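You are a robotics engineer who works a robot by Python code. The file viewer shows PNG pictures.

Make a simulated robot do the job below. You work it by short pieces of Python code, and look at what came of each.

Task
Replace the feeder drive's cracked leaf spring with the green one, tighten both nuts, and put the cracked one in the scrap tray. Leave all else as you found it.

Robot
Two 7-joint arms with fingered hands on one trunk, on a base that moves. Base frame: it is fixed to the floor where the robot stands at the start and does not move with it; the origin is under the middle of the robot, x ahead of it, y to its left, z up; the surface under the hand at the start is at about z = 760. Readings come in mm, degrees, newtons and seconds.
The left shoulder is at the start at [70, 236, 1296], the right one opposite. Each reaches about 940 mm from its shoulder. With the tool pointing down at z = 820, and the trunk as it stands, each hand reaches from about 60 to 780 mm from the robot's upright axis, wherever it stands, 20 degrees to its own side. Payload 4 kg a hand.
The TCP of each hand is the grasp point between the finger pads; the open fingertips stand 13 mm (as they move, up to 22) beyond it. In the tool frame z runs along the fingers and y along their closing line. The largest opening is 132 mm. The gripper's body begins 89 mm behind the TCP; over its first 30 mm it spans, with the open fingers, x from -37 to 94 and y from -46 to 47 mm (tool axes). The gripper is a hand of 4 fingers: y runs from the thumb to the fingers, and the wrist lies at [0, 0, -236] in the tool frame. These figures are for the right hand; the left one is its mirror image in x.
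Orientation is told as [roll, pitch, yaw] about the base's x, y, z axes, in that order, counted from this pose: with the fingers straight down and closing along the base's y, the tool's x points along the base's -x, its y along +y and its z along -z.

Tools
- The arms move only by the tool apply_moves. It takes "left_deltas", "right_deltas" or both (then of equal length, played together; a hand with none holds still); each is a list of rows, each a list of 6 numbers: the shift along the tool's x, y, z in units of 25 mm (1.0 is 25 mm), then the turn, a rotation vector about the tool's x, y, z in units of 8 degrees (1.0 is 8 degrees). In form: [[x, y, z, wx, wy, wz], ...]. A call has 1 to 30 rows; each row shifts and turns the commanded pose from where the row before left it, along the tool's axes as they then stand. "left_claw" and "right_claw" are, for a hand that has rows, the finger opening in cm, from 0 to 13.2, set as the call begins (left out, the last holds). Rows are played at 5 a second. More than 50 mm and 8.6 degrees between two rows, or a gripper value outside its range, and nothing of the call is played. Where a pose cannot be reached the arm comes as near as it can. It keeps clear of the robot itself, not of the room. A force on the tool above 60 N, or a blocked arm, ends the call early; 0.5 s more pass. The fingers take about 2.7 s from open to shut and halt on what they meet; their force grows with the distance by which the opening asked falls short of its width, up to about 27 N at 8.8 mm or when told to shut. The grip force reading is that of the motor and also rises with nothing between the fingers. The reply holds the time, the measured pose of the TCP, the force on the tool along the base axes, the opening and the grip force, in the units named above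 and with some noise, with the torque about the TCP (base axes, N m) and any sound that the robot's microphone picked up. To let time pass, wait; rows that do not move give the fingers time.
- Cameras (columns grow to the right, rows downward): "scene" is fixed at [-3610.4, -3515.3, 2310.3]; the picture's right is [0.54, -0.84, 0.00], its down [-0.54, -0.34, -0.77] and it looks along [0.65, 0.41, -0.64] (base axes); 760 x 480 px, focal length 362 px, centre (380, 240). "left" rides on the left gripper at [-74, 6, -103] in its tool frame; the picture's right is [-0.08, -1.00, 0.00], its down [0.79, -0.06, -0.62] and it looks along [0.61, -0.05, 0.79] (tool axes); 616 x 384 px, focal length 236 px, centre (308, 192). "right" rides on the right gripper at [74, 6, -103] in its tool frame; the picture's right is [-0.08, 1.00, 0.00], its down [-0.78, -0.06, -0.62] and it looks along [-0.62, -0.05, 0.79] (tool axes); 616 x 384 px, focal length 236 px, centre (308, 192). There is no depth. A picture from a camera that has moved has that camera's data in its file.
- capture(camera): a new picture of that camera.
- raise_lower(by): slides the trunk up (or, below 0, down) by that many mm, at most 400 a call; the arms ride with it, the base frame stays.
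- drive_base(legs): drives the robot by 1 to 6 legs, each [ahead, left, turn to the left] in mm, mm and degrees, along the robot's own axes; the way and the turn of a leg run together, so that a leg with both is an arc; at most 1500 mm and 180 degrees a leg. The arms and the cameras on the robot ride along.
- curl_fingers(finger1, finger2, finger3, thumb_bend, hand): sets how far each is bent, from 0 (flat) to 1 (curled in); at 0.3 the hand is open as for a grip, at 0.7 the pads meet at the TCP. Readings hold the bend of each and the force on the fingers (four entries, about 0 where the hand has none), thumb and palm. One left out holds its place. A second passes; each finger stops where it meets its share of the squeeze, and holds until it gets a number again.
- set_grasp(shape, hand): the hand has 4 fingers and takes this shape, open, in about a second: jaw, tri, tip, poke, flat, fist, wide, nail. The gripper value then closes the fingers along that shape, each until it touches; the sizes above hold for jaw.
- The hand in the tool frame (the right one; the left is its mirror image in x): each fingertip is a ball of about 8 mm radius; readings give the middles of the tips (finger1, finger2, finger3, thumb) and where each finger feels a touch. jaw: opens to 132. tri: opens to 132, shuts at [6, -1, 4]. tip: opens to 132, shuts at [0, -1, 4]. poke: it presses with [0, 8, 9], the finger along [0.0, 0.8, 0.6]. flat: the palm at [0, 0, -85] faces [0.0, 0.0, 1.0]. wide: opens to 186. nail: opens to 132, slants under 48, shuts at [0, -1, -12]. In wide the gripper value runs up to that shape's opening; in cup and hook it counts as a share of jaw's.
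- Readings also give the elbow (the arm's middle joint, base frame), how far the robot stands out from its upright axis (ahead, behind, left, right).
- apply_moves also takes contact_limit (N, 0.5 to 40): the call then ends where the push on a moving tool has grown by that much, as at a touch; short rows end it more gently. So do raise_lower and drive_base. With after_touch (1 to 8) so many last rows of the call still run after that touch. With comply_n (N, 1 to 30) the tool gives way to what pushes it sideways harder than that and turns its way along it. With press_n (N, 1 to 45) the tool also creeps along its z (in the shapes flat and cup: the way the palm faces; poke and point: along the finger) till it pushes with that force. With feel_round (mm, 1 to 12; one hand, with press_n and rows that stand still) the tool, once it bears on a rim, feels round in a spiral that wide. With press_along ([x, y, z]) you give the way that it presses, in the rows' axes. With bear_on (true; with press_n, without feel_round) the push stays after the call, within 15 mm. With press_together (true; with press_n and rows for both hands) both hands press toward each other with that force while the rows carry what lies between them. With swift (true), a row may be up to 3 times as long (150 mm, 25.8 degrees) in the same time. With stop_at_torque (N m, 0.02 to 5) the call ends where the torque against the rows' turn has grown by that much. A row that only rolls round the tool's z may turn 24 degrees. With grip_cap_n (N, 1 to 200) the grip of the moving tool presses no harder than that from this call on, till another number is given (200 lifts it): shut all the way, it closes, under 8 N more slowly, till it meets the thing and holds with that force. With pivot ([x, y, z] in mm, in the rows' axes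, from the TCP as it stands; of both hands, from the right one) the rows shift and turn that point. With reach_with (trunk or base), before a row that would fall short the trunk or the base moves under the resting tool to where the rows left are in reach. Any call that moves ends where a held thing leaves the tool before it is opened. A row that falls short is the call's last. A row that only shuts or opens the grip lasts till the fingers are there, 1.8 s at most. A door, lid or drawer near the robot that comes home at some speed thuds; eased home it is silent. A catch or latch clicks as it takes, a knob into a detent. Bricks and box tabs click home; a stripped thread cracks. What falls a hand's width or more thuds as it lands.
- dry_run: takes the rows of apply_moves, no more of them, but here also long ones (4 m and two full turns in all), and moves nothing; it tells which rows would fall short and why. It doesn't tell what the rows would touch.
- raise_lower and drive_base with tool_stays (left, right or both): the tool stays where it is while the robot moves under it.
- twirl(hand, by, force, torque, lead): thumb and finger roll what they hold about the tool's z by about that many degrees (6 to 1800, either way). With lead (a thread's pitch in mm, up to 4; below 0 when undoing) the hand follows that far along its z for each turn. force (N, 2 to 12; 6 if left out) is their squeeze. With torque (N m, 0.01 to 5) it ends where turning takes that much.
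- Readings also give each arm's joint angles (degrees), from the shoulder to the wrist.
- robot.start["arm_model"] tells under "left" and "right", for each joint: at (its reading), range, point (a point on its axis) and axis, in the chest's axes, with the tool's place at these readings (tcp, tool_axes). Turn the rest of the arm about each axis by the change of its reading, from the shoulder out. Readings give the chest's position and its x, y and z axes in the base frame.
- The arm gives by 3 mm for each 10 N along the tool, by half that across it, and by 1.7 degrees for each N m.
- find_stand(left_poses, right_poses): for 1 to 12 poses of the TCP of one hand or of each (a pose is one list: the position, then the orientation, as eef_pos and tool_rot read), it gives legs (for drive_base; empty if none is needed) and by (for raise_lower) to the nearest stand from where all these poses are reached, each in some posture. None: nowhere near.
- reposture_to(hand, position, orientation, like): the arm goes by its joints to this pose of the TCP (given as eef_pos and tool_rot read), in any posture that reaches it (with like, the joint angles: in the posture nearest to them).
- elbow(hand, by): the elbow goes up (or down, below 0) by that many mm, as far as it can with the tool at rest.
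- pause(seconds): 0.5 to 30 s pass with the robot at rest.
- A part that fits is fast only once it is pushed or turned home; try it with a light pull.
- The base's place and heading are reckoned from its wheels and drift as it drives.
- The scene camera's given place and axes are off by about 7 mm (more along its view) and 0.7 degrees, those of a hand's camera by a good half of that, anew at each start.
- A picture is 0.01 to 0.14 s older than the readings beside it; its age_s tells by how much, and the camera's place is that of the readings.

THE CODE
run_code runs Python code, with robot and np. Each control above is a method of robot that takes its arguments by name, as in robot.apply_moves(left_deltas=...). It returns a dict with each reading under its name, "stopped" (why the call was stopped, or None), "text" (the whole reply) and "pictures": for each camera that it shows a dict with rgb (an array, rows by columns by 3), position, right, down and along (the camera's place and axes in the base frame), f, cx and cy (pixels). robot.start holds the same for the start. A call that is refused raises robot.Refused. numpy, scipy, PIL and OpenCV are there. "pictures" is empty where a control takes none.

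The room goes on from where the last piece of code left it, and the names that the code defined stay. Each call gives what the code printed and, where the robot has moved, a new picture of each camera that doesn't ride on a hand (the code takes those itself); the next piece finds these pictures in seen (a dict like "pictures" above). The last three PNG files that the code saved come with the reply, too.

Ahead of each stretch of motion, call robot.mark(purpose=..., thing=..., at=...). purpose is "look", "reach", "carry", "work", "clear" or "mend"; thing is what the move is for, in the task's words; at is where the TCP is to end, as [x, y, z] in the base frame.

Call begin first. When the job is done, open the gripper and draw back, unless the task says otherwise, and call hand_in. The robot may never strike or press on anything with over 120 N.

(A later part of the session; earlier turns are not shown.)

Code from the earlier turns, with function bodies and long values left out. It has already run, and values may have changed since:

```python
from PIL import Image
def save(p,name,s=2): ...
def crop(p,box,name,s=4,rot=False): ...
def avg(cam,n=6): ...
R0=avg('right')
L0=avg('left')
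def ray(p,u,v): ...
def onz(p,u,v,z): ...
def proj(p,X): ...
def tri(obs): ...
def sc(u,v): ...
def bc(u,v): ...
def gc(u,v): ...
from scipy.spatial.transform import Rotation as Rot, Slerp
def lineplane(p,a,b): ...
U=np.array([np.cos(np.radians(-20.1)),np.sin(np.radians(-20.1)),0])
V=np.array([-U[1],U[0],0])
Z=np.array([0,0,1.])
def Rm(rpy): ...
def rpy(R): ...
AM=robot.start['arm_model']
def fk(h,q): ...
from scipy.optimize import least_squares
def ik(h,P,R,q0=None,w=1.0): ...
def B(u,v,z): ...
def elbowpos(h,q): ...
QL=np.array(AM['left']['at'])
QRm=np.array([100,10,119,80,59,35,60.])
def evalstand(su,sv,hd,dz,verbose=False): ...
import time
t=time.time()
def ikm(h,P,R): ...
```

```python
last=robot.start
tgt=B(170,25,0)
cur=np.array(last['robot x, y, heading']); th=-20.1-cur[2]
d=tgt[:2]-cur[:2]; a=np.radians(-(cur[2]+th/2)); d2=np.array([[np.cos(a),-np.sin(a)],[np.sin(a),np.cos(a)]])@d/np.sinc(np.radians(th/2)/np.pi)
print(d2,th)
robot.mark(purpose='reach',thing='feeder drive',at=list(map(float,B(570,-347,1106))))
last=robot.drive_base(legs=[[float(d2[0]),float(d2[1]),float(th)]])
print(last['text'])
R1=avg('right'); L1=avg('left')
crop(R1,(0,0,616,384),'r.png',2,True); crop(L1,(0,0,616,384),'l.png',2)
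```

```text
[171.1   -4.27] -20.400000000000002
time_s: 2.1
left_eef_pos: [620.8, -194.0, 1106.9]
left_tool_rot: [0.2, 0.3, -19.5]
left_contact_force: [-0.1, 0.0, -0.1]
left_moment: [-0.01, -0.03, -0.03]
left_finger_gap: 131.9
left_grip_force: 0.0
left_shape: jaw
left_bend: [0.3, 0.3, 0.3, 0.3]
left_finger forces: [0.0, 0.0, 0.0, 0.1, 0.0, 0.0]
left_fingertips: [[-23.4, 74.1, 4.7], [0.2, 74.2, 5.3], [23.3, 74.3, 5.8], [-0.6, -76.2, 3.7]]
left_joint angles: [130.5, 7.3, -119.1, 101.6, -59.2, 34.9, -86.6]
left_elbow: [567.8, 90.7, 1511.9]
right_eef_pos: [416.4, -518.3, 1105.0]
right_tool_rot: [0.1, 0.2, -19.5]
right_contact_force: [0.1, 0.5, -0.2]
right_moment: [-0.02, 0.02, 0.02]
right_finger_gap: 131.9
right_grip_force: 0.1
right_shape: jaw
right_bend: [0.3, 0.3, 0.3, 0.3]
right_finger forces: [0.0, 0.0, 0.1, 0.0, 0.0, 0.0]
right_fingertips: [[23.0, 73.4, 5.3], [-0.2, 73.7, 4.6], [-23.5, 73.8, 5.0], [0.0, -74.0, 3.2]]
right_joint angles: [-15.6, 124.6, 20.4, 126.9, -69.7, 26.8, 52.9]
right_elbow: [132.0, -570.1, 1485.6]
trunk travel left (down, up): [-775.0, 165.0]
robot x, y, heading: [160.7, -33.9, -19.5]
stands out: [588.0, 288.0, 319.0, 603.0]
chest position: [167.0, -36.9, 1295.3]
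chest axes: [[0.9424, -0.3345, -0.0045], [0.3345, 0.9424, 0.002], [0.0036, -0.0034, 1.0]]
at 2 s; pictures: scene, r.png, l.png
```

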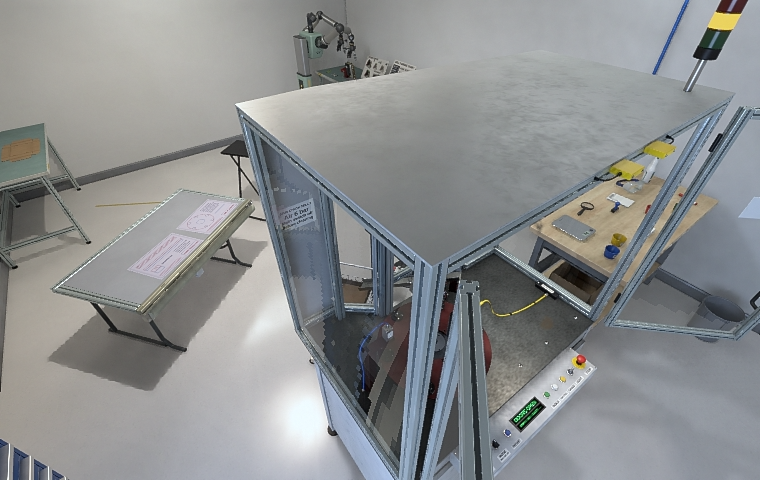

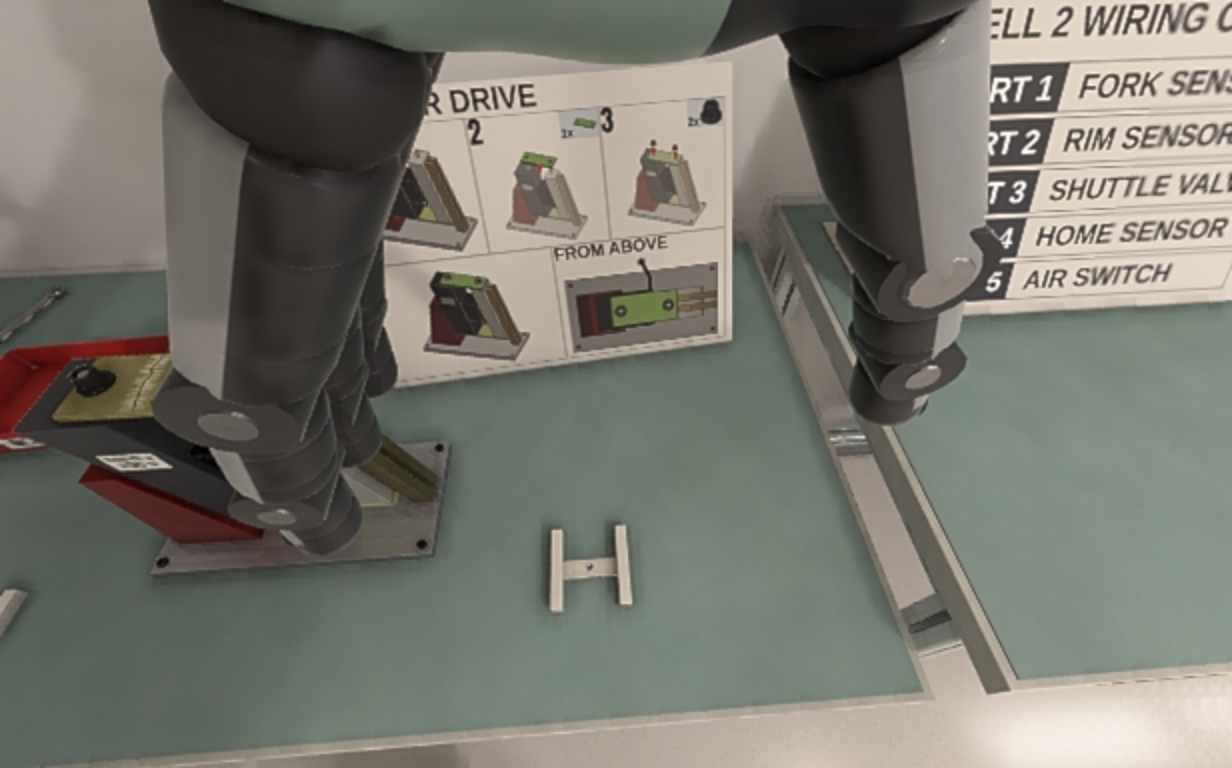

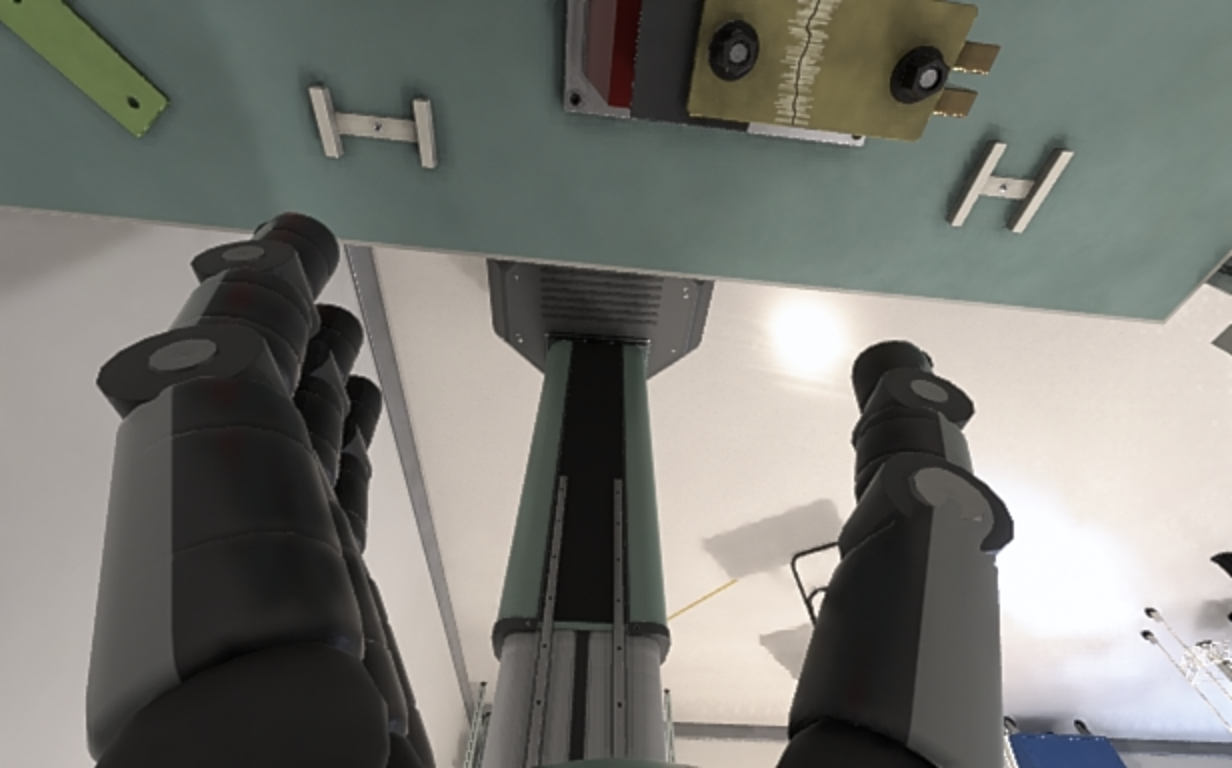

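```python
def rc(box): # box in the 180deg-rotated 2x picture -> raw box
    x0,y0,x1,y1=box; return (int(616-x1/2),int(384-y1/2),int(616-x0/2),int(384-y0/2))
crop(R1,rc((380,50,750,400)),'a.png',6,True)
crop(R1,rc((0,260,200,480)),'b.png',10,True)
crop(L1,(330,0,510,80),'c.png',8)
```

```text
at 2 s; pictures: a.png, b.png, c.png
```

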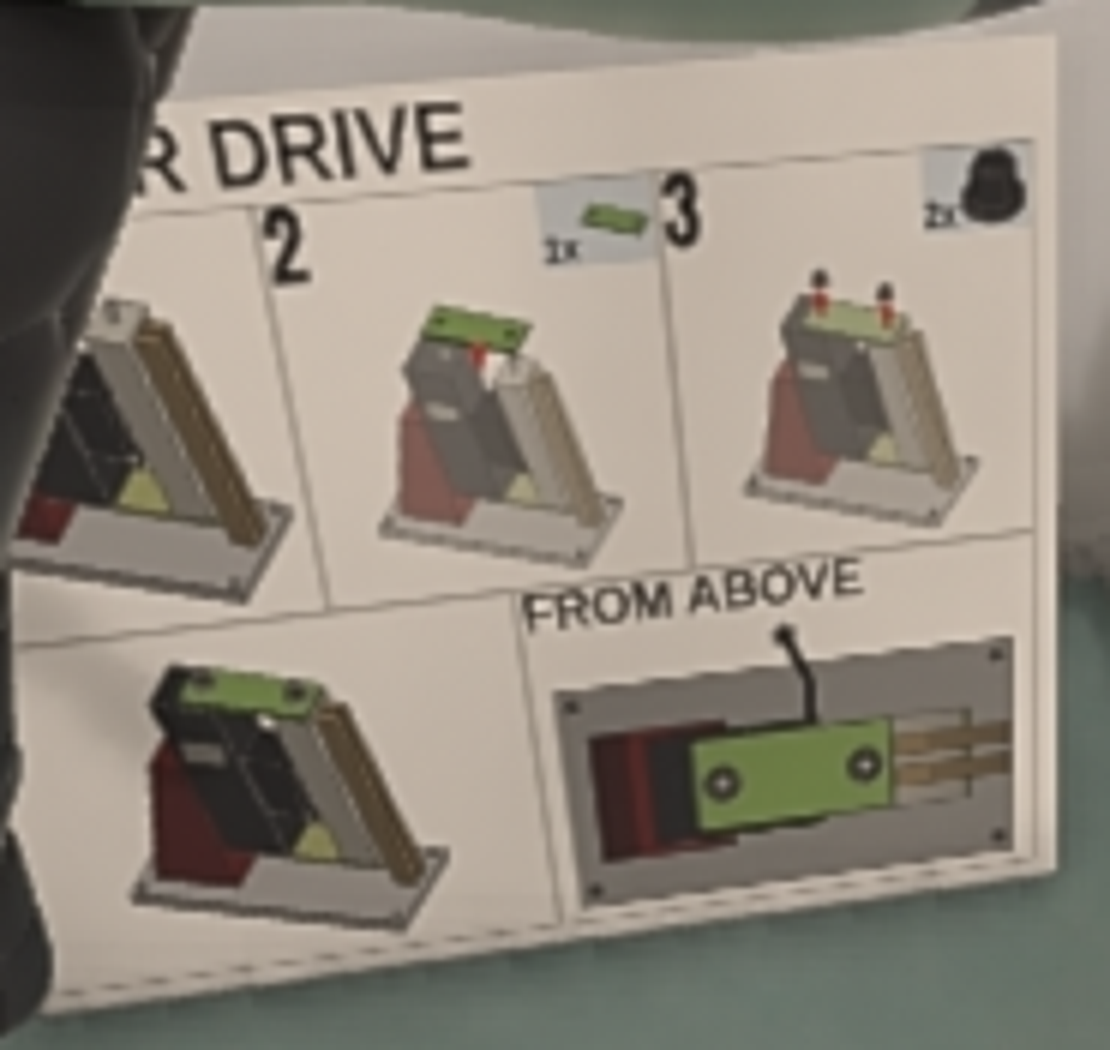

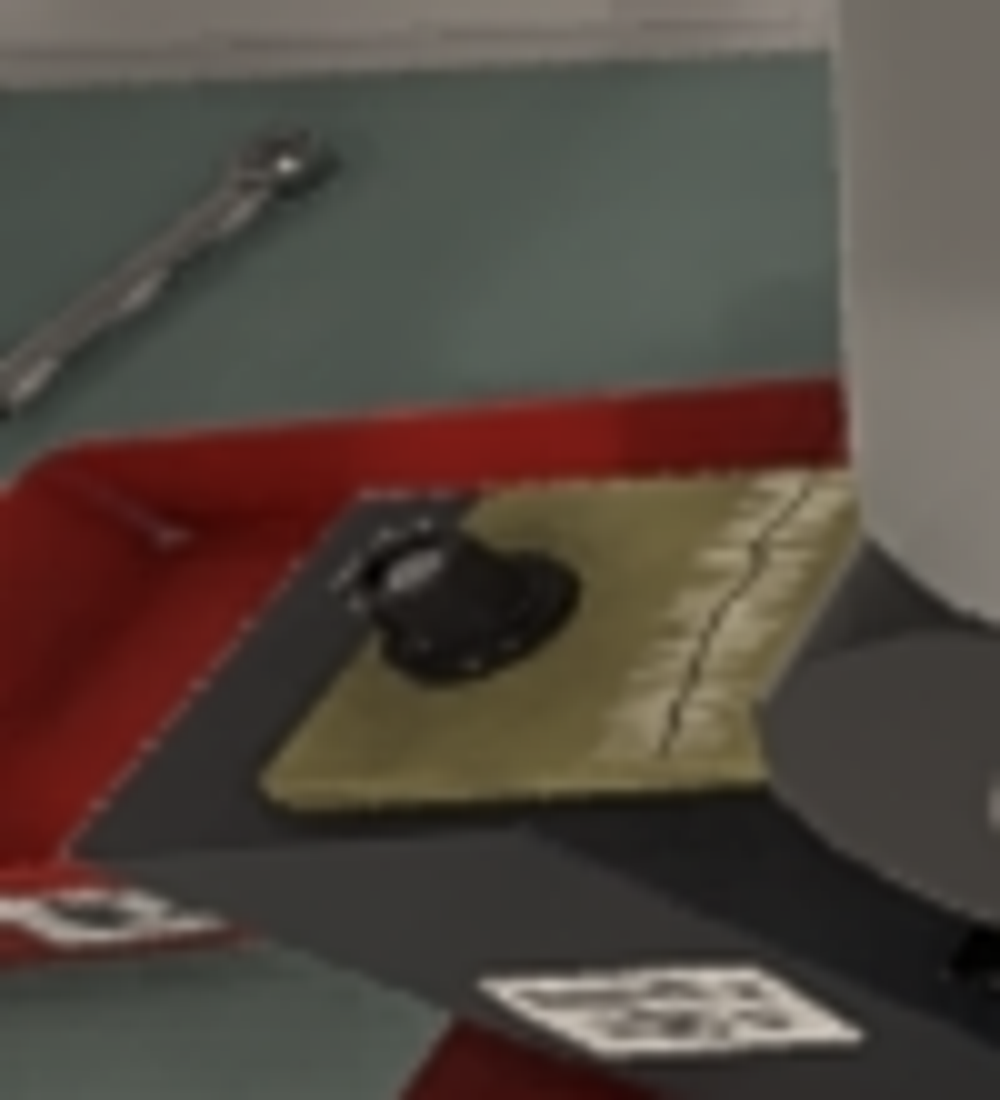

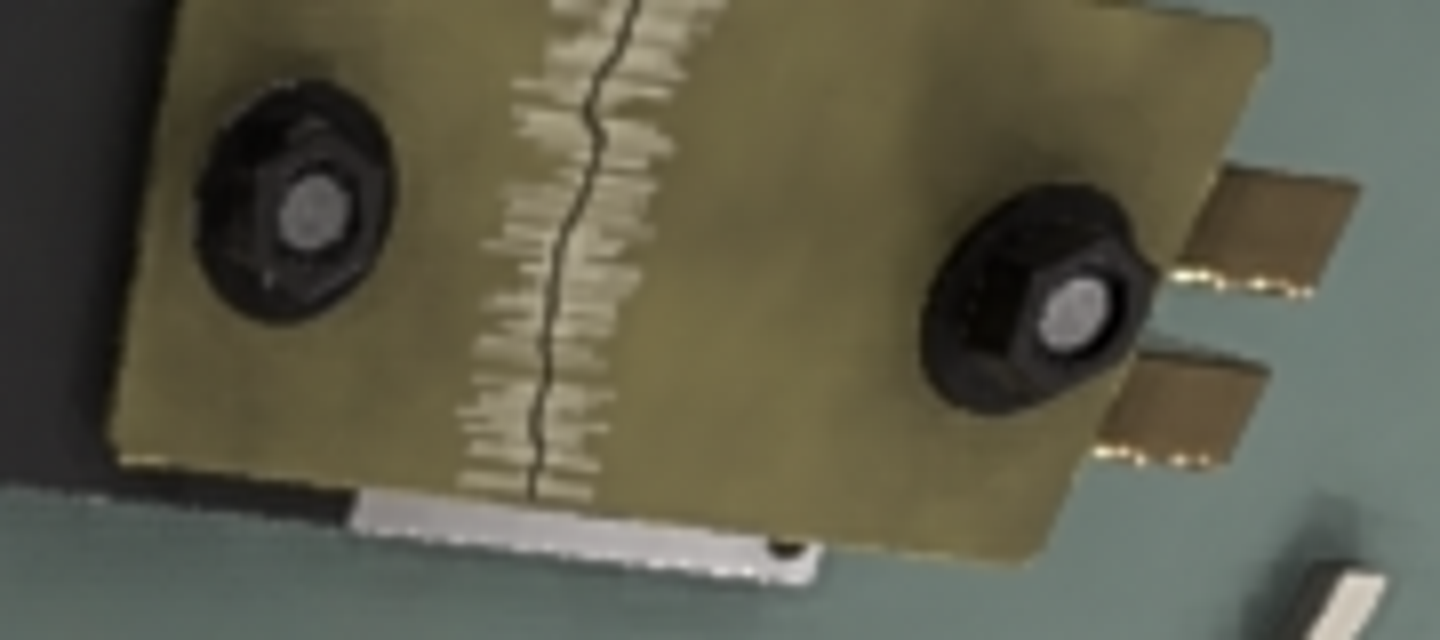

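```python
def lc(u,v): return (330+u/8,v/8)
def b1(u,v): return (616-u/10,254-v/10)
def r2(u,v): return (616-u/2,384-v/2)
def uv(X): return np.array([X@U,X@V,X[2]])
for n,o in dict(studL=[(L1,*lc(313,212)),(R1,*b1(415,570))],
   studL3=[(L1,*lc(313,212)),(R1,*b1(415,570)),(R0,*bc(341,128))],
   studR=[(L1,*lc(1073,315)),(R0,*bc(662,183))],
   cornerNL=[(L1,*lc(108,462)),(R1,*b1(255,790))],
   H=[(L1,1003/2,188/2),(R1,*r2(590,567))],
   boltNL=[(L1,575/2,99/2),(R1,*r2(163,562))]).items():
    X,e=tri(o); print(n,X,uv(X),e)
for z in (965,970,975):
    cs=[onz(L1,*lc(*q),z) for q in [(108,462),(1030,570),(1280,25)]]
    print(z,cs,np.linalg.norm(cs[0]-cs[1]),np.linalg.norm(cs[2]-cs[1]), np.degrees(np.arctan2(*(cs[0]-cs[1])[[1,0]]))-90)
    print('flange',[onz(L1,*lc(*q),z+2) for q in [(195,215),(397,190),(315,78),(278,325)]])
for q in [(133,102),(168,101),(140,138),(17,0),(379,127),(1003,188)]: print(q,onz(L1,q[0]/2,q[1]/2,763))
for q in [(0,206),(1165,320)]: print(q,onz(L1,q[0]/2,q[1]/2,760))
```

```text
studL [ 665.7  -255.06  972.17] [712.81 -10.76 972.17] [array([-3.2,  4.3]), array([-2.9,  2.1])]
studL3 [ 665.87 -254.98  973.04] [712.95 -10.62 973.04] [array([-3.2,  4.2]), array([-2.2,  2.6]), array([-0.2, -0.6])]
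studR [ 638.46 -331.77  975.51] [713.59 -92.15 975.51] [array([-1.9,  1. ]), array([-0.7,  0.5])]
cornerNL [ 646.8  -232.33  959.76] [687.25   4.1  959.76] [array([-2.2,  3. ]), array([-2.8,  1.8])]
H [ 481.25 -519.89  760.39] [ 630.6  -322.84  760.39] [array([ 0.2, -0.2]), array([ 0.1, -0.2])]
boltNL [ 647.29 -162.79  761.5 ] [663.81  69.58 761.5 ] [array([-0.8,  1.3]), array([-1.4,  1.1])]
965 [array([ 649.71, -234.25,  965.  ]), array([ 610.59, -337.07,  965.  ]), array([ 657.52, -355.4 ,  965.  ])] 110.01209889617539 50.38167792239828 -20.832491757692296
flange [array([ 670.42, -246.86,  967.  ]), array([ 667.08, -267.64,  967.  ]), array([ 678.69, -260.3 ,  967.  ]), array([ 658.27, -254.19,  967.  ])]
970 [array([ 650.61, -233.83,  970.  ]), array([ 612.28, -334.56,  970.  ]), array([ 658.25, -352.51,  970.  ])] 107.77243890236075 49.355992296942276 -20.832491757692324
flange [array([ 670.9 , -246.18,  972.  ]), array([ 667.62, -266.53,  972.  ]), array([ 679.  , -259.34,  972.  ]), array([ 659.  , -253.36,  972.  ])]
975 [array([ 651.5 , -233.41,  975.  ]), array([ 613.97, -332.05,  975.  ]), array([ 658.99, -349.63,  975.  ])] 105.53277890854609 48.330306671486255 -20.83249175769228
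flange [array([ 671.38, -245.5 ,  977.  ]), array([ 668.17, -265.42,  977.  ]), array([ 679.3 , -258.39,  977.  ]), array([ 659.72, -252.53,  977.  ])]
(133, 102) [741.24 187.49 763.  ]
(168, 101) [734.33 158.96 763.  ]
(140, 138) [718.23 205.01 763.  ]
(17, 0) [815.76 213.62 763.  ]
(379, 127) [672.47   1.71 763.  ]
(1003, 188) [ 482.31 -517.79  763.  ]
(0, 206) [706.18 385.55 760.  ]
(1165, 320) [ 283.98 -721.51  760.  ]
at 2 s; pictures: none, as the robot has not moved
```

```python
from scipy.interpolate import PchipInterpolator
HD=-20.5
def pose(h,r=None):
    r=r or last
    return np.array(r[h+'_eef_pos'],float), Rm(r[h+'_tool_rot'])
def Ry(yaw): return Rm([0,0,yaw+HD])   # yaw counted from the bench's depth axis
def mkrows(P0,R0_,wps,step=35,astep=7,nmin=2,n=None):
    Ps=[P0]+[np.array(w[0],float) for w in wps]; Rs=[R0_]+[w[1] for w in wps]
    seg=[max(np.linalg.norm(Ps[i+1]-Ps[i])/step,np.degrees(Rot.from_matrix(Rs[i].T@Rs[i+1]).magnitude())/astep,1e-3) for i in range(len(wps))]
    s=np.r_[0,np.cumsum(seg)]
    fp=PchipInterpolator(s,np.array(Ps)); fr=Slerp(s,Rot.from_matrix(np.array(Rs)))
    N=n or max(nmin,int(np.ceil(s[-1]*1.2))+1)
    while True:
        t=np.linspace(0,1,401); a=0.18
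        vel=np.minimum(1,np.minimum(t,1-t)/a+0.15); c=np.r_[0,np.cumsum((vel[1:]+vel[:-1])/2)]; c/=c[-1]
        ss=np.clip(np.interp(np.arange(1,N+1)/N,t,c)*s[-1],0,s[-1])
        rows=[];P,R=P0,R0_;ok=True
        for x in ss:
            Pn=fp(x);Rn=fr(x).as_matrix()
            d=R.T@(Pn-P); w=np.degrees(Rot.from_matrix(R.T@Rn).as_rotvec())
            if np.linalg.norm(d)>49 or np.linalg.norm(w)>8.5: ok=False
            rows.append([float(v) for v in np.r_[d/25,w/8]]);P,R=Pn,Rn
        if ok: return rows
        N+=1
def brief(r,hs=('left','right')):
    print('t',r['time_s'],'stopped:',r['stopped'])
    for h in hs:
        print(h,r[h+'_eef_pos'],'uv',uv(np.array(r[h+'_eef_pos'])).round(1),r[h+'_tool_rot'],'F',r[h+'_contact_force'],'M',r[h+'_moment'],'gap',r[h+'_finger_gap'],'grip',r[h+'_grip_force'])
        print('   q',r[h+'_joint angles'],'elbow',uv(np.array(r[h+'_elbow'])).round(0),'ff',r[h+'_finger forces'],'tips',r[h+'_fingertips'])
    known=set(k for k in robot.start.keys())
    for l in r['text'].split('\n'):
        if l.split(':')[0] not in known: print('  >',l)
def go(h,wps,claw=None,step=35,astep=7,nmin=2,tail=0,dry=False,quiet=False,**kw):
    global last
    P,R=pose(h); rows=mkrows(P,R,wps,step,astep,nmin)+[[0.]*6]*tail
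    if dry:
        print(len(rows),robot.dry_run(**{h+'_deltas':rows})['text']); return
    a={h+'_deltas':rows}; 
    if claw is not None: a[h+'_claw']=float(claw)
    last=robot.apply_moves(**a,**kw)
    if not quiet: brief(last,(h,))
    return last
def mark(p,t,at): robot.mark(purpose=p,thing=t,at=[float(round(x,1)) for x in at])
go('left',[(B(700,220,1060),Ry(90))],dry=True)
# joint path of the right arm
CP=np.array(last['chest position']); CA=np.array(last['chest axes']); print(CA@np.array([1,0,0]),CA.T@np.array([1,0,0]))
CR=CA if CA[1,0]<0 else CA.T
print(CR@fk('right',last['right_joint angles'])[0]+CP)
for yaw in (0,30,60):
  for tgt in [B(640,-150,1100)]:
    q,e,mg=ikm('right',CR.T@(tgt-CP),CR.T@Ry(yaw)); 
    q,e,mg=ik('right',CR.T@(tgt-CP),CR.T@Ry(yaw),QL*[1,1,1,1,1,1,-1]); print(yaw,q.round(0),e,mg)
    q0=np.array(last['right_joint angles'])
    for t in np.linspace(0,1,7):
        p,R=fk('right',q0+(q-q0)*t); print('  ',uv(CR@p+CP).round(0),rpy(CR@R).round(0),uv(CR@elbowpos('right',q0+(q-q0)*t)+CP).round(0))
```

```text
17 every row is in reach
left fingertips at the last pose, as now bent (base frame): [[671.0, 16.0, 1056.0], [662.0, -5.0, 1056.0], [654.0, -27.0, 1056.0], [803.0, -58.0, 1058.0]]
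[0.94 0.33 0.  ] [ 0.94 -0.33 -0.  ]
[ 415.25 -516.36 1106.8 ]
0 [ 132.   34. -124.  116.  -68.   27.   78.] 0.0020188571654467125 16.051602031763494
   [ 567. -342. 1107.] [  0.   0. -20.] [ 325. -489. 1486.]
   [ 558. -366. 1092.] [ 15.  -1. -37.] [ 254. -538. 1413.]
   [ 572. -310. 1064.] [ 30.   5. -42.] [ 258. -558. 1320.]
   [ 593. -209. 1060.] [ 39.  10. -34.] [ 327. -546. 1265.]
   [ 598. -120. 1070.] [ 37.  10. -23.] [ 419. -508. 1281.]
   [ 603.  -92. 1074.] [ 23.   8. -17.] [ 481. -450. 1366.]
   [ 640. -150. 1100.] [  0.   0. -20.] [ 476. -380. 1485.]
30 [ 132.   34. -124.  116.  -68.   27.   48.] 0.00202002001266252 16.112939069345074
   [ 567. -342. 1107.] [  0.   0. -20.] [ 325. -489. 1486.]
   [ 558. -366. 1092.] [ 15.  -2. -32.] [ 254. -538. 1413.]
   [ 572. -309. 1064.] [ 31.  -0. -33.] [ 258. -558. 1320.]
   [ 593. -209. 1060.] [ 40.  -0. -23.] [ 327. -546. 1265.]
   [ 598. -119. 1070.] [39. -2. -7.] [ 419. -508. 1281.]
   [ 603.  -92. 1074.] [24. -2.  6.] [ 481. -450. 1366.]
   [ 640. -150. 1100.] [ 0. -0. 10.] [ 476. -380. 1486.]
60 [ 132.   34. -124.  116.  -68.   27.   18.] 0.0020202977402528836 16.116484199705738
   [ 567. -342. 1107.] [  0.   0. -20.] [ 325. -489. 1486.]
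   [ 558. -366. 1092.] [ 15.  -4. -28.] [ 254. -538. 1413.]
   [ 572. -309. 1064.] [ 30.  -6. -24.] [ 258. -558. 1320.]
   [ 593. -209. 1060.] [ 39. -10. -11.] [ 327. -546. 1265.]
   [ 598. -119. 1070.] [ 36. -14.   9.] [ 419. -508. 1281.]
   [ 603.  -92. 1074.] [ 21. -12.  29.] [ 481. -450. 1366.]
   [ 640. -150. 1100.] [ 0. -0. 39.] [ 476. -380. 1486.]
at 2 s; pictures: scene
```

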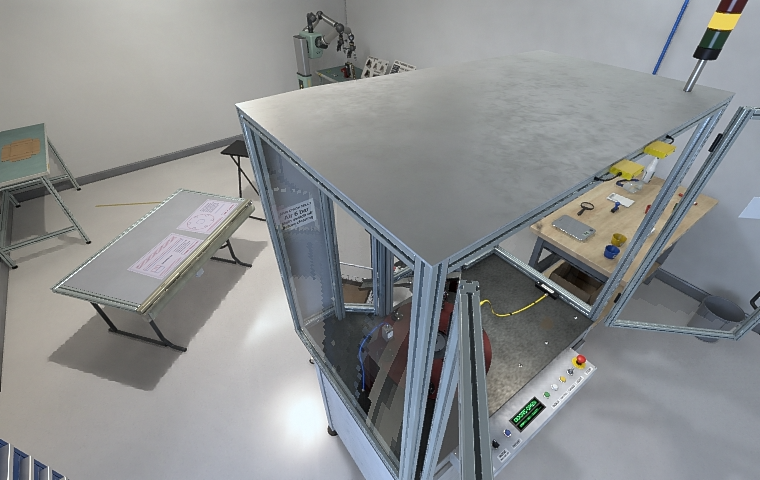

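```python
T=B(705,200,1050)
mark('reach','cracked leaf spring',T)
go('left',[(T,Ry(90))],step=40,astep=8)
L2=avg('left'); save(L2,'l.png')
```

```text
t 6.0 stopped: None
left [729.7, -53.0, 1050.6] uv [ 703.5  201.  1050.6] [0.1, 0.0, 69.5] F [-0.6, 0.5, -0.5] M [0.0, 0.0, 0.01] gap 131.9 grip 0.0
   q [120.0, 29.1, -121.6, 100.8, -69.4, 22.4, -22.4] elbow [ 508.  409. 1440.] ff [0.0, 0.1, 0.0, 0.0, 0.0, 0.0] tips [[-23.4, 74.1, 4.7], [0.2, 74.2, 5.3], [23.3, 74.3, 5.8], [-0.6, -76.2, 3.7]]
  > left joints allow a turn about the tool's z of: [160.0, -200.0]
at 6 s; pictures: scene, l.png
```

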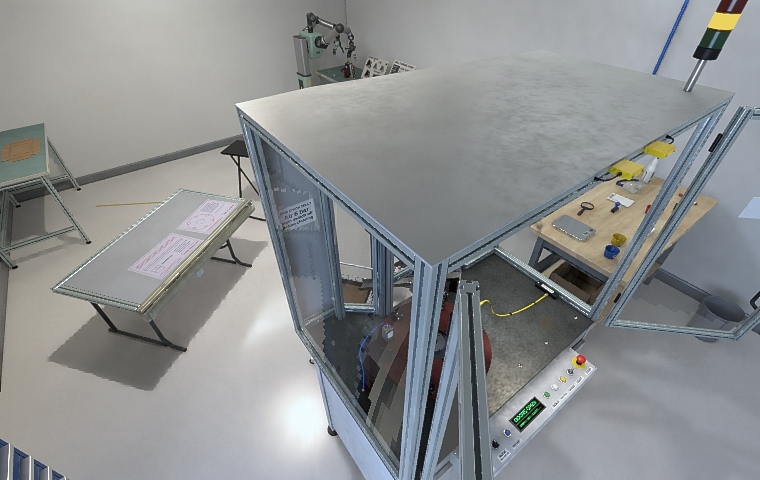

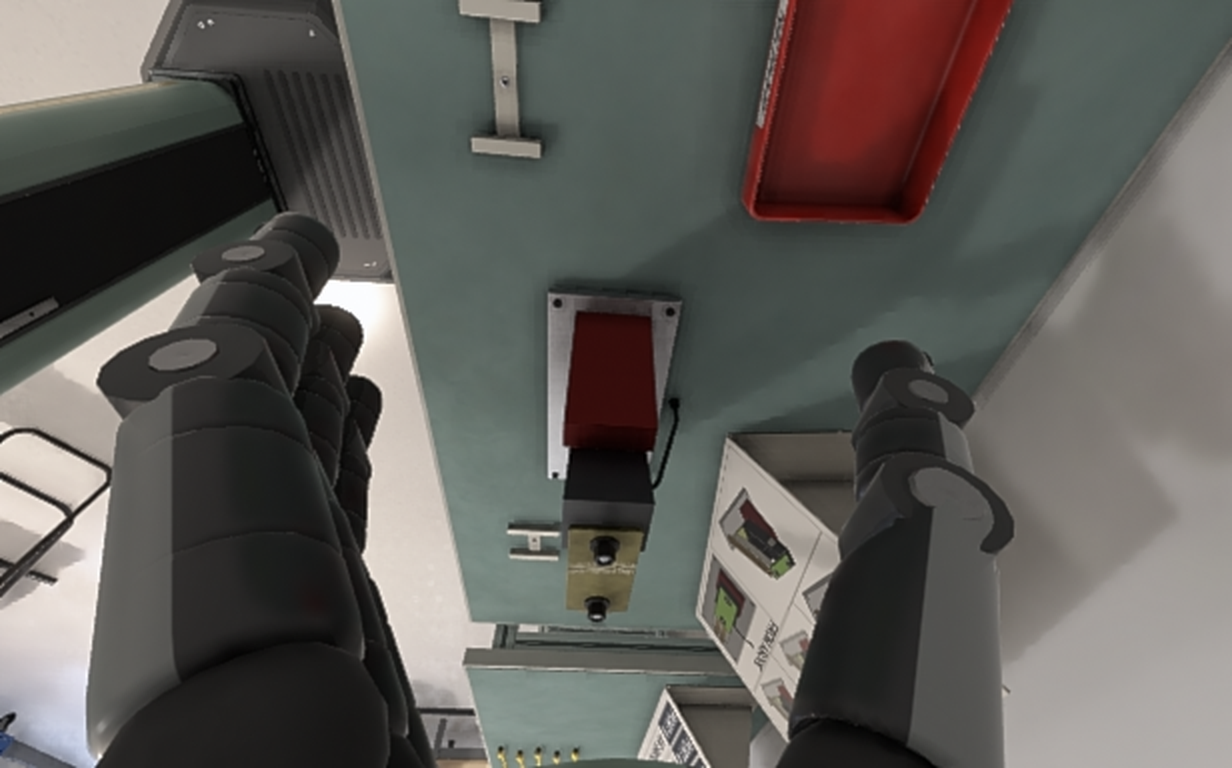

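```python
T=B(690,-25,1080)
q,e,mg=ik('right',CR.T@(T-CP),CR.T@Ry(0),QL*[1,1,1,1,1,1,-1]); print(q.round(0),e,mg)
q0=np.array(last['right_joint angles'])
zs=[]
for t in np.linspace(0,1,9):
    p,R=fk('right',q0+(q-q0)*t); P=CR@p+CP; R=CR@R
    print('  ',uv(P).round(0),[uv(P+R@np.array(x)).round(0) for x in ([0,85,13],[0,-85,13])])
```

```text
[ 124.   13. -121.   98.  -63.   30.   84.] 0.0020248367867128046 20.59819116505239
   [ 567. -342. 1107.] [array([ 566., -257., 1094.]), array([ 567., -427., 1094.])]
   [ 568. -364. 1093.] [array([ 592., -282., 1102.]), array([ 547., -440., 1059.])]
   [ 584. -333. 1066.] [array([ 619., -260., 1096.]), array([ 552., -393., 1013.])]
   [ 611. -257. 1049.] [array([ 647., -193., 1094.]), array([ 577., -303.,  985.])]
   [ 631. -157. 1052.] [array([ 662.,  -96., 1103.]), array([ 600., -198.,  983.])]
   [ 633.  -61. 1062.] [array([ 655.,    5., 1112.]), array([ 608., -109.,  995.])]
   [ 627.    2. 1065.] [array([ 636.,   78., 1103.]), array([ 612.,  -59., 1006.])]
   [ 639.   15. 1060.] [array([ 638.,   99., 1076.]), array([ 635.,  -61., 1020.])]
   [ 690.  -25. 1080.] [array([ 691.,   60., 1067.]), array([ 689., -110., 1067.])]
at 6 s; pictures: none, as the robot has not moved
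```

```python
T=B(675,-30,1105)
q,e,mg=ik('right',CR.T@(T-CP),CR.T@Ry(0),QL*[1,1,1,1,1,1,-1])
mark('reach','left nut',T)
last=robot.reposture_to(hand='right',position=[float(x) for x in T],orientation=[0,0,HD],like=[float(x) for x in q])
brief(last,('right',))
R2=avg('right'); crop(R2,(0,0,616,384),'r.png',2,True)
last=robot.set_grasp(shape='tip',hand='right'); brief(last,('right',))
R3=avg('right'); crop(R3,(0,0,616,384),'r2.png',2,True)
L3=avg('left'); crop(L3,(0,0,616,384),'l.png',2,True)
```

```text
t 12.5 stopped: None
right [623.4, -260.8, 1104.2] uv [ 675.1  -30.7 1104.2] [0.4, 0.0, -20.4] F [0.6, -0.1, 0.5] M [-0.05, 0.0, -0.02] gap 131.9 grip 0.0
   q [127.4, 15.6, -118.8, 101.6, -65.2, 31.6, 84.7] elbow [ 515. -273. 1493.] ff [0.1, 0.1, 0.0, 0.0, 0.0, 0.0] tips [[23.0, 73.4, 5.3], [-0.2, 73.7, 4.6], [-23.5, 73.8, 5.0], [0.0, -74.0, 3.2]]
t 13.4 stopped: None
right [623.5, -260.4, 1104.5] uv [ 675.   -30.3 1104.5] [0.4, -0.1, -20.4] F [0.7, -0.1, 0.1] M [0.01, -0.01, 0.0] gap 132.0 grip 0.1
   q [127.4, 15.6, -118.7, 101.5, -65.2, 31.6, 84.7] elbow [ 515. -273. 1493.] ff [0.0, 0.0, 0.0, 0.0, 0.1, 0.0] tips [[22.6, 100.0, -9.5], [-0.2, 73.7, 4.6], [-23.1, 100.3, -10.1], [0.1, -75.9, 3.7]]
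at 13 s; pictures: scene, r.png, r2.png, l.png
```

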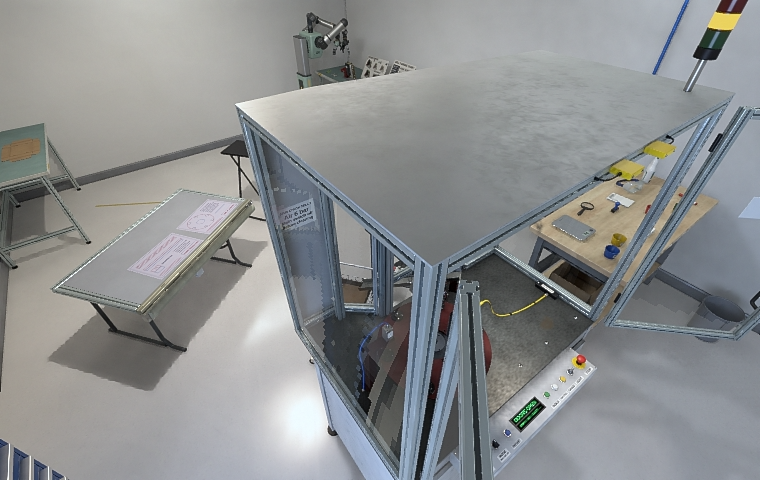

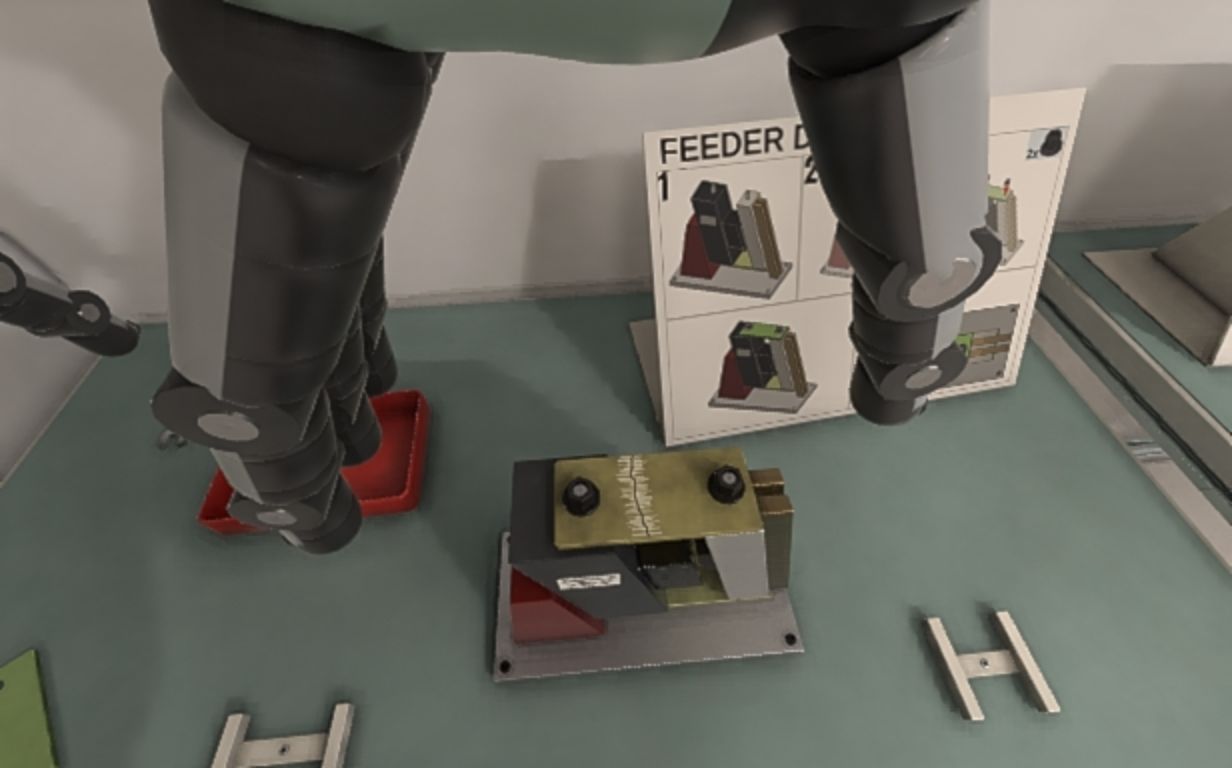

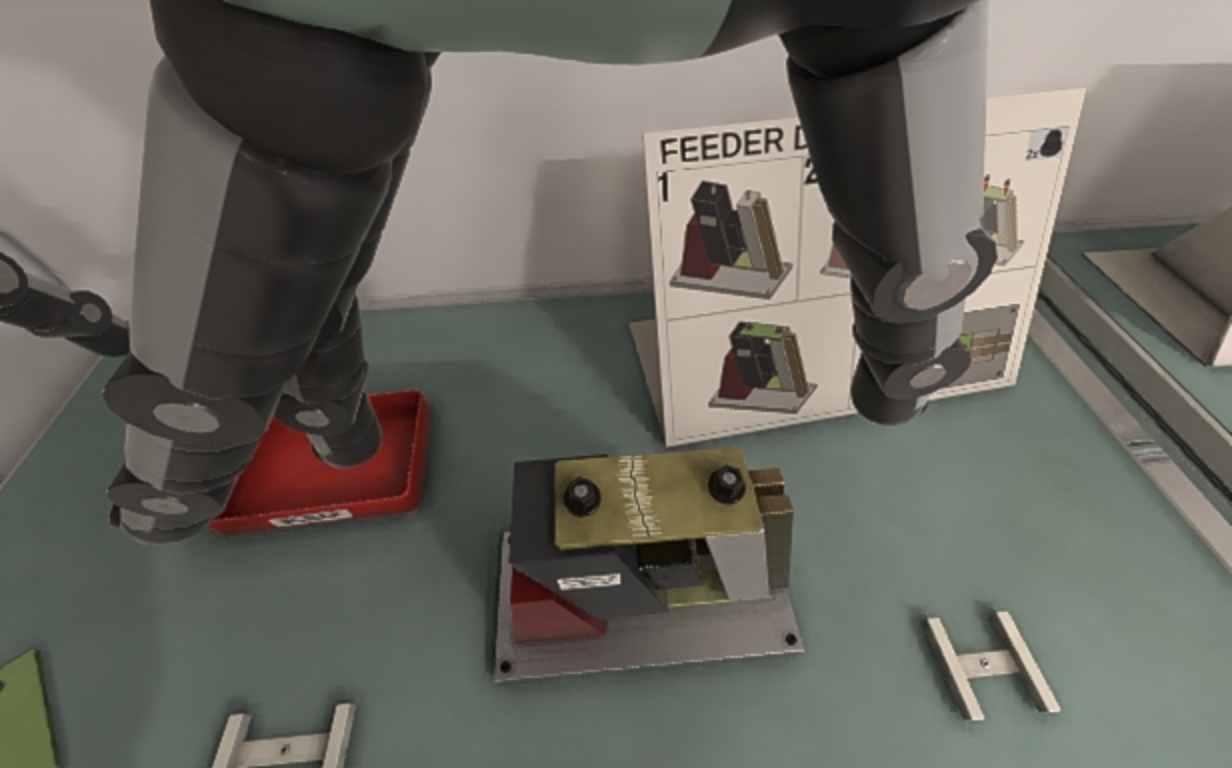

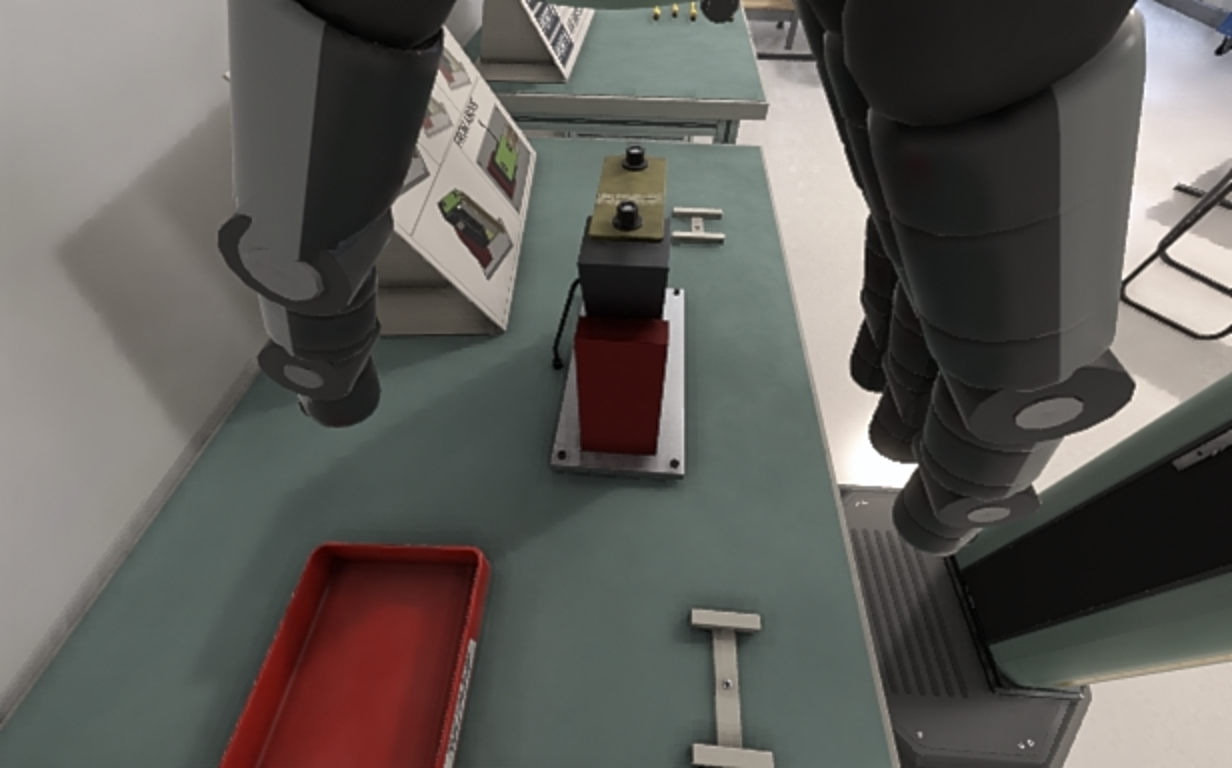

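```python
import cv2
from PIL import ImageDraw
views=dict(L1=L1,L3=L3,R1=R1,R3=R3,R0=R0,L0=L0)
def h2(u,v): return (u/2,v/2)
obs={ # name: {view:(u,v)}
'studL':dict(L1=lc(313,212),L3=r2(627,207),R1=b1(415,570),R3=r2(580,491),R0=bc(341,128)),
'studR':dict(L1=lc(1073,315),L3=r2(635,152),R3=r2(730,478),R0=bc(662,183)),
'bNL':dict(L1=h2(575,99),L3=r2(675,464),R1=r2(163,562),R3=r2(505,666),R0=bc(228,718)),
'bNR':dict(L3=r2(677,292),R1=r2(422,544),R3=r2(791,639),R0=bc(930,893),L0=h2(1131,60)),
'bFL':dict(L3=r2(562,455)),
'bFR':dict(R1=r2(439,447),R0=bc(1013,628)),
'Hr':dict(L1=h2(1003,188),L3=r2(697,225),R1=r2(590,567),R3=r2(985,663),R0=h2(467,234),L0=h2(1191,186)),
'Hl':dict(L1=h2(379,127),L3=r2(727,684),R3=r2(285,749)),
}
def blob(p,u,v,sign,r=4,frac=0.5):
    g=cv2.resize(p['rgb'].mean(2).astype(np.float32),None,fx=4,fy=4,interpolation=cv2.INTER_CUBIC)
    for it in range(3):
        yy,xx=np.mgrid[0:g.shape[0],0:g.shape[1]]; m=((xx+.5)/4-u)**2+((yy+.5)/4-v)**2<r*r
        a=sign*g[m]; lo,hi=np.percentile(a,15),np.percentile(a,97); w=np.clip((a-(lo+frac*(hi-lo)))/(0.25*(hi-lo))+.5,0,1)
        u,v=((xx[m]+.5)/4*w).sum()/w.sum(),((yy[m]+.5)/4*w).sum()/w.sum()
    return (u,v)
def mosaic(items,name,half=10,s=10,cols=7):
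    W=2*half*s; rows=(len(items)+cols-1)//cols; im=Image.new('RGB',(cols*W,rows*W))
    for i,(lab,p,(u,v)) in enumerate(items):
        t=Image.fromarray(p['rgb']).transform((W,W),Image.AFFINE,(1/s,0,u-half,0,1/s,v-half),Image.BICUBIC)
        t=Image.fromarray((255*(np.array(t)/255.)**0.7).astype(np.uint8))
        d=ImageDraw.Draw(t); c=W/2; d.line([c-8,c,c+8,c],fill=(255,0,0)); d.line([c,c-8,c,c+8],fill=(255,0,0)); d.text((2,2),lab,fill=(255,255,0))
        im.paste(t,((i%cols)*W,(i//cols)*W))
    im.save(name)
for n,o in obs.items():
    for vw,q in o.items():
        if n.startswith('stud'): o[vw]=blob(views[vw],*q,1,r=6.5 if vw=='L1' else 4)
        elif n.startswith('b'): o[vw]=blob(views[vw],*q,-1,r=5 if vw=='L0' else 3.6)
mosaic([(n+' '+vw,views[vw],q) for n,o in obs.items() for vw,q in o.items()],'m.png')
```

```text
at 13 s; pictures: m.png
```

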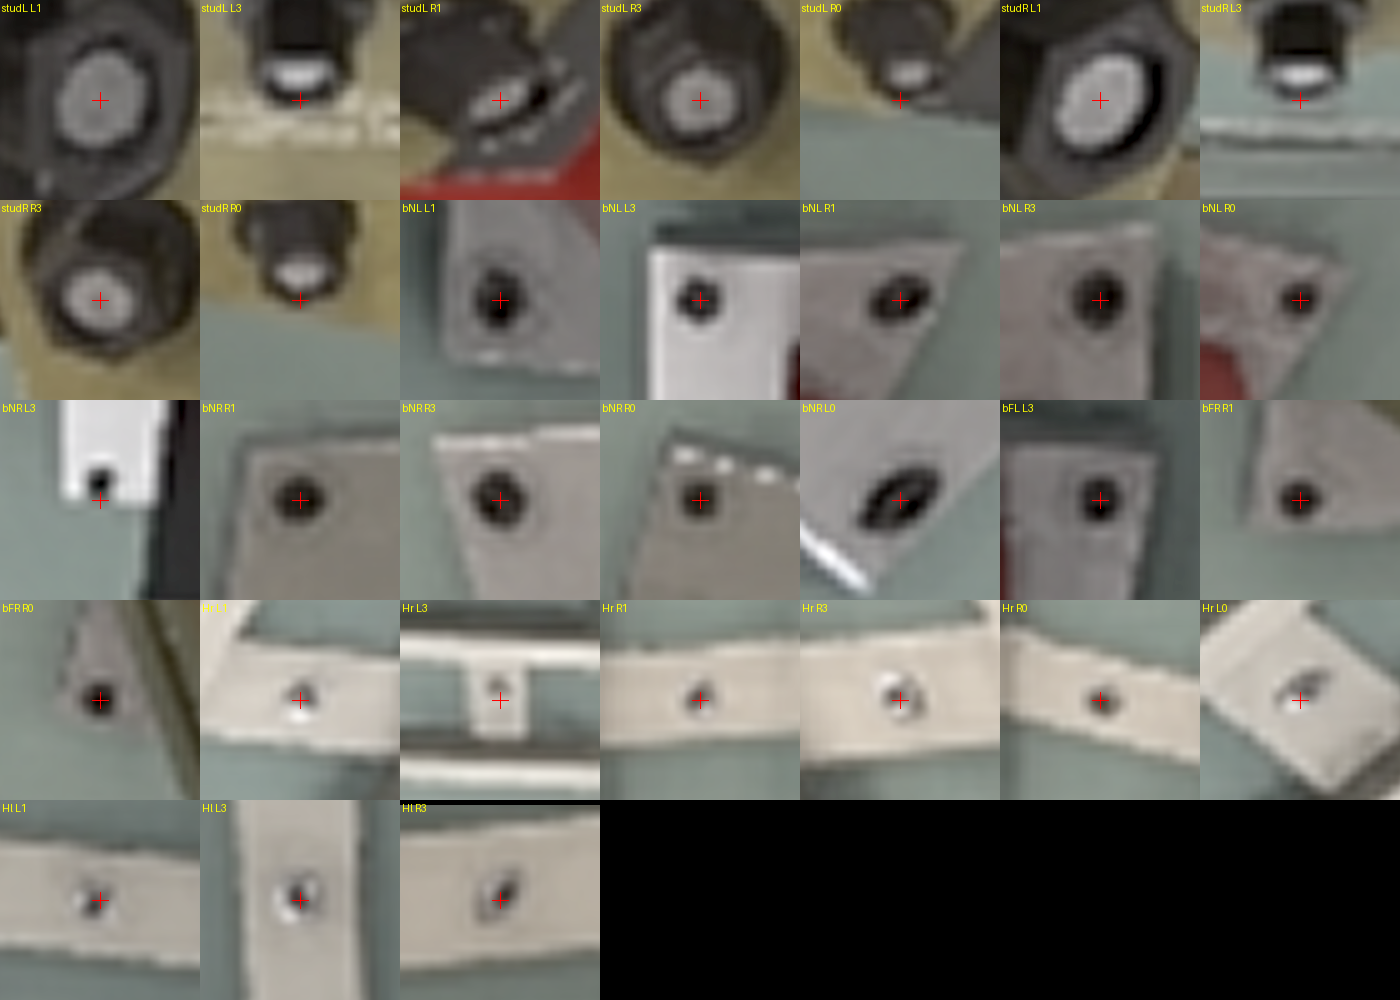

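```python
for n,vw,d in [('studL','L3',(0,-2.7)),('studL','R0',(.8,-2.8)),('studR','L3',(-.3,-2.6)),('studR','R0',(0,-2.8)),('bNR','L3',(0,-1.8)),('Hr','L3',(0,-1.2)),('Hr','L0',(.3,-.8)),('Hr','R0',(.3,0)),('Hl','L1',(-.5,0)),('Hl','L3',(0,-.2))]:
    obs[n][vw]=tuple(np.array(obs[n][vw])+d)
def camM(p): 
    M=np.array([p['right'],p['down'],p['along']]).T; u_,s_,vt=np.linalg.svd(M); return u_@vt
def corr(p,c,odo=None,vn=None):
    M=camM(p); pos=p['position']+M@c[:3]; M=M@Rot.from_rotvec(np.radians(c[3:6])).as_matrix()
    if vn is not None: pos=pos+vn[:3]; M=Rot.from_rotvec(np.radians(vn[3:])).as_matrix()@M
    if odo is not None:
        Rz=Rot.from_euler('z',odo[2],degrees=True).as_matrix(); pos=Rz@pos+[odo[0],odo[1],0]; M=Rz@M
    q=dict(p); q.update(position=pos,right=M[:,0],down=M[:,1],along=M[:,2],f=p['f']*(1+c[6])); return q
def BA(obs,views,fs=0.002,k1s=1e-4,verbose=True,extra=None):
    names=[n for n in obs if len(obs[n])>1]; vs=sorted({v for n in names for v in obs[n]})
    X0=[tri([(views[v],*q) for v,q in obs[n].items()])[0] for n in names]
    sig=np.r_[np.tile([2.5,2.5,2.5,.3,.3,.3,fs,k1s],2),[6,6,.6],np.tile([.3,.3,.3,.08,.08,.08],len(vs))]
    def unpack(x):
        y=x[:len(sig)]*sig; return dict(L=y[:8],R=y[8:16]),y[16:19],dict(zip(vs,y[19:].reshape(-1,6))),dict(zip(names,x[len(sig):].reshape(-1,3)))
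    def res(x,lab=False):
        c,odo,vn,X=unpack(x); cv={v:corr(views[v],c[v[0]],odo if v[1:]=='0' else None,vn[v]) for v in vs}; r=[];ls=[]
        for n in names:
            for v,q in obs[n].items():
                e=proj(cv[v],X[n])-[308,192]; e=e*(1+c[v[0]][7]*(e@e)/236**2)+[308,192]-q; r+=list(e/0.4); ls.append((n,v,e.round(1)))
        if lab: return ls
        return np.r_[r,x[:len(sig)],extra(X,c) if extra else []]
    s=least_squares(res,np.r_[np.zeros(len(sig)),np.ravel(X0)],loss='soft_l1',f_scale=2.)
    c,odo,vn,X=unpack(s.x); cov=np.linalg.inv(s.jac.T@s.jac); sd=np.sqrt(np.diag(cov))
    if verbose:
        print('cost',s.cost); print('L',c['L'],c['L'][6:]*100,'sd',(sd[:8]*sig[:8])); print('R',c['R'],c['R'][6:]*100,'sd',sd[8:16]*sig[8:16]); print('odo',odo)
        for i,n in enumerate(names): print(n,X[n],uv(X[n]),'sd',sd[len(sig)+3*i:len(sig)+3*i+3])
        print([l for l in res(s.x,True) if np.abs(l[2]).max()>0.7])
    return c,X
CAL,XS=BA(obs,views)
CAL2,XS2=BA(obs,views,0.02,0.05)
```

```text
cost 8.34386900342166
L [ 0.65  1.05  2.84 -0.14  0.25 -0.18 -0.    0.  ] [-0.03  0.  ] sd [1.09 1.5  1.78 0.13 0.13 0.14 0.   0.  ]
R [-0.19  2.6   0.14  0.22 -0.06  0.85 -0.    0.  ] [-0.03  0.  ] sd [1.26 1.7  1.76 0.16 0.13 0.14 0.   0.  ]
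odo [-1.19 -2.    0.33]
studL [ 665.5  -257.05  977.81] [713.31 -12.69 977.81] sd [0.79 1.2  2.18]
studR [ 637.04 -332.09  977.63] [712.37 -92.94 977.63] sd [0.91 1.34 2.19]
bNL [ 645.64 -167.38  775.26] [663.84  64.7  775.26] sd [0.8  0.99 2.69]
bNR [ 563.   -384.46  775.37] [ 660.84 -167.57  775.37] sd [1.11 1.46 2.47]
bFR [ 659.48 -420.43  773.99] [ 763.8  -168.18  773.99] sd [3.67 1.6  5.27]
Hr [ 481.43 -517.86  765.39] [ 630.08 -320.87  765.39] sd [1.38 1.7  2.61]
Hl [667.74  -0.5  767.01] [627.24 229.   767.01] sd [0.81 0.79 3.22]
[]
cost 8.04083230953117
L [ 0.61  1.28  2.8  -0.17  0.26 -0.16 -0.    0.  ] [-0.3   0.12] sd [1.12 1.66 2.06 0.15 0.15 0.15 0.01 0.  ]
R [-0.06  2.8   0.44  0.18 -0.08  0.84 -0.    0.  ] [-0.36  0.05] sd [1.29 1.73 2.11 0.19 0.14 0.14 0.01 0.  ]
odo [-1.05 -2.02  0.33]
studL [ 665.47 -257.03  978.47] [713.27 -12.68 978.47] sd [0.82 1.2  2.6 ]
studR [ 636.99 -331.96  978.42] [712.27 -92.84 978.42] sd [0.92 1.35 2.66]
bNL [ 645.66 -167.29  775.83] [663.83  64.79 775.83] sd [0.86 1.02 3.24]
bNR [ 562.88 -384.44  776.22] [ 660.71 -167.59  776.22] sd [1.14 1.5  2.94]
bFR [ 658.77 -420.4   775.79] [ 763.13 -168.41  775.79] sd [3.9  1.65 6.01]
Hr [ 481.33 -517.92  766.25] [ 630.   -320.96  766.25] sd [1.42 1.72 3.19]
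Hl [667.82  -0.37 767.29] [627.27 229.15 767.29] sd [0.85 0.86 3.64]
[]
at 13 s; pictures: none, as the robot has not moved
```

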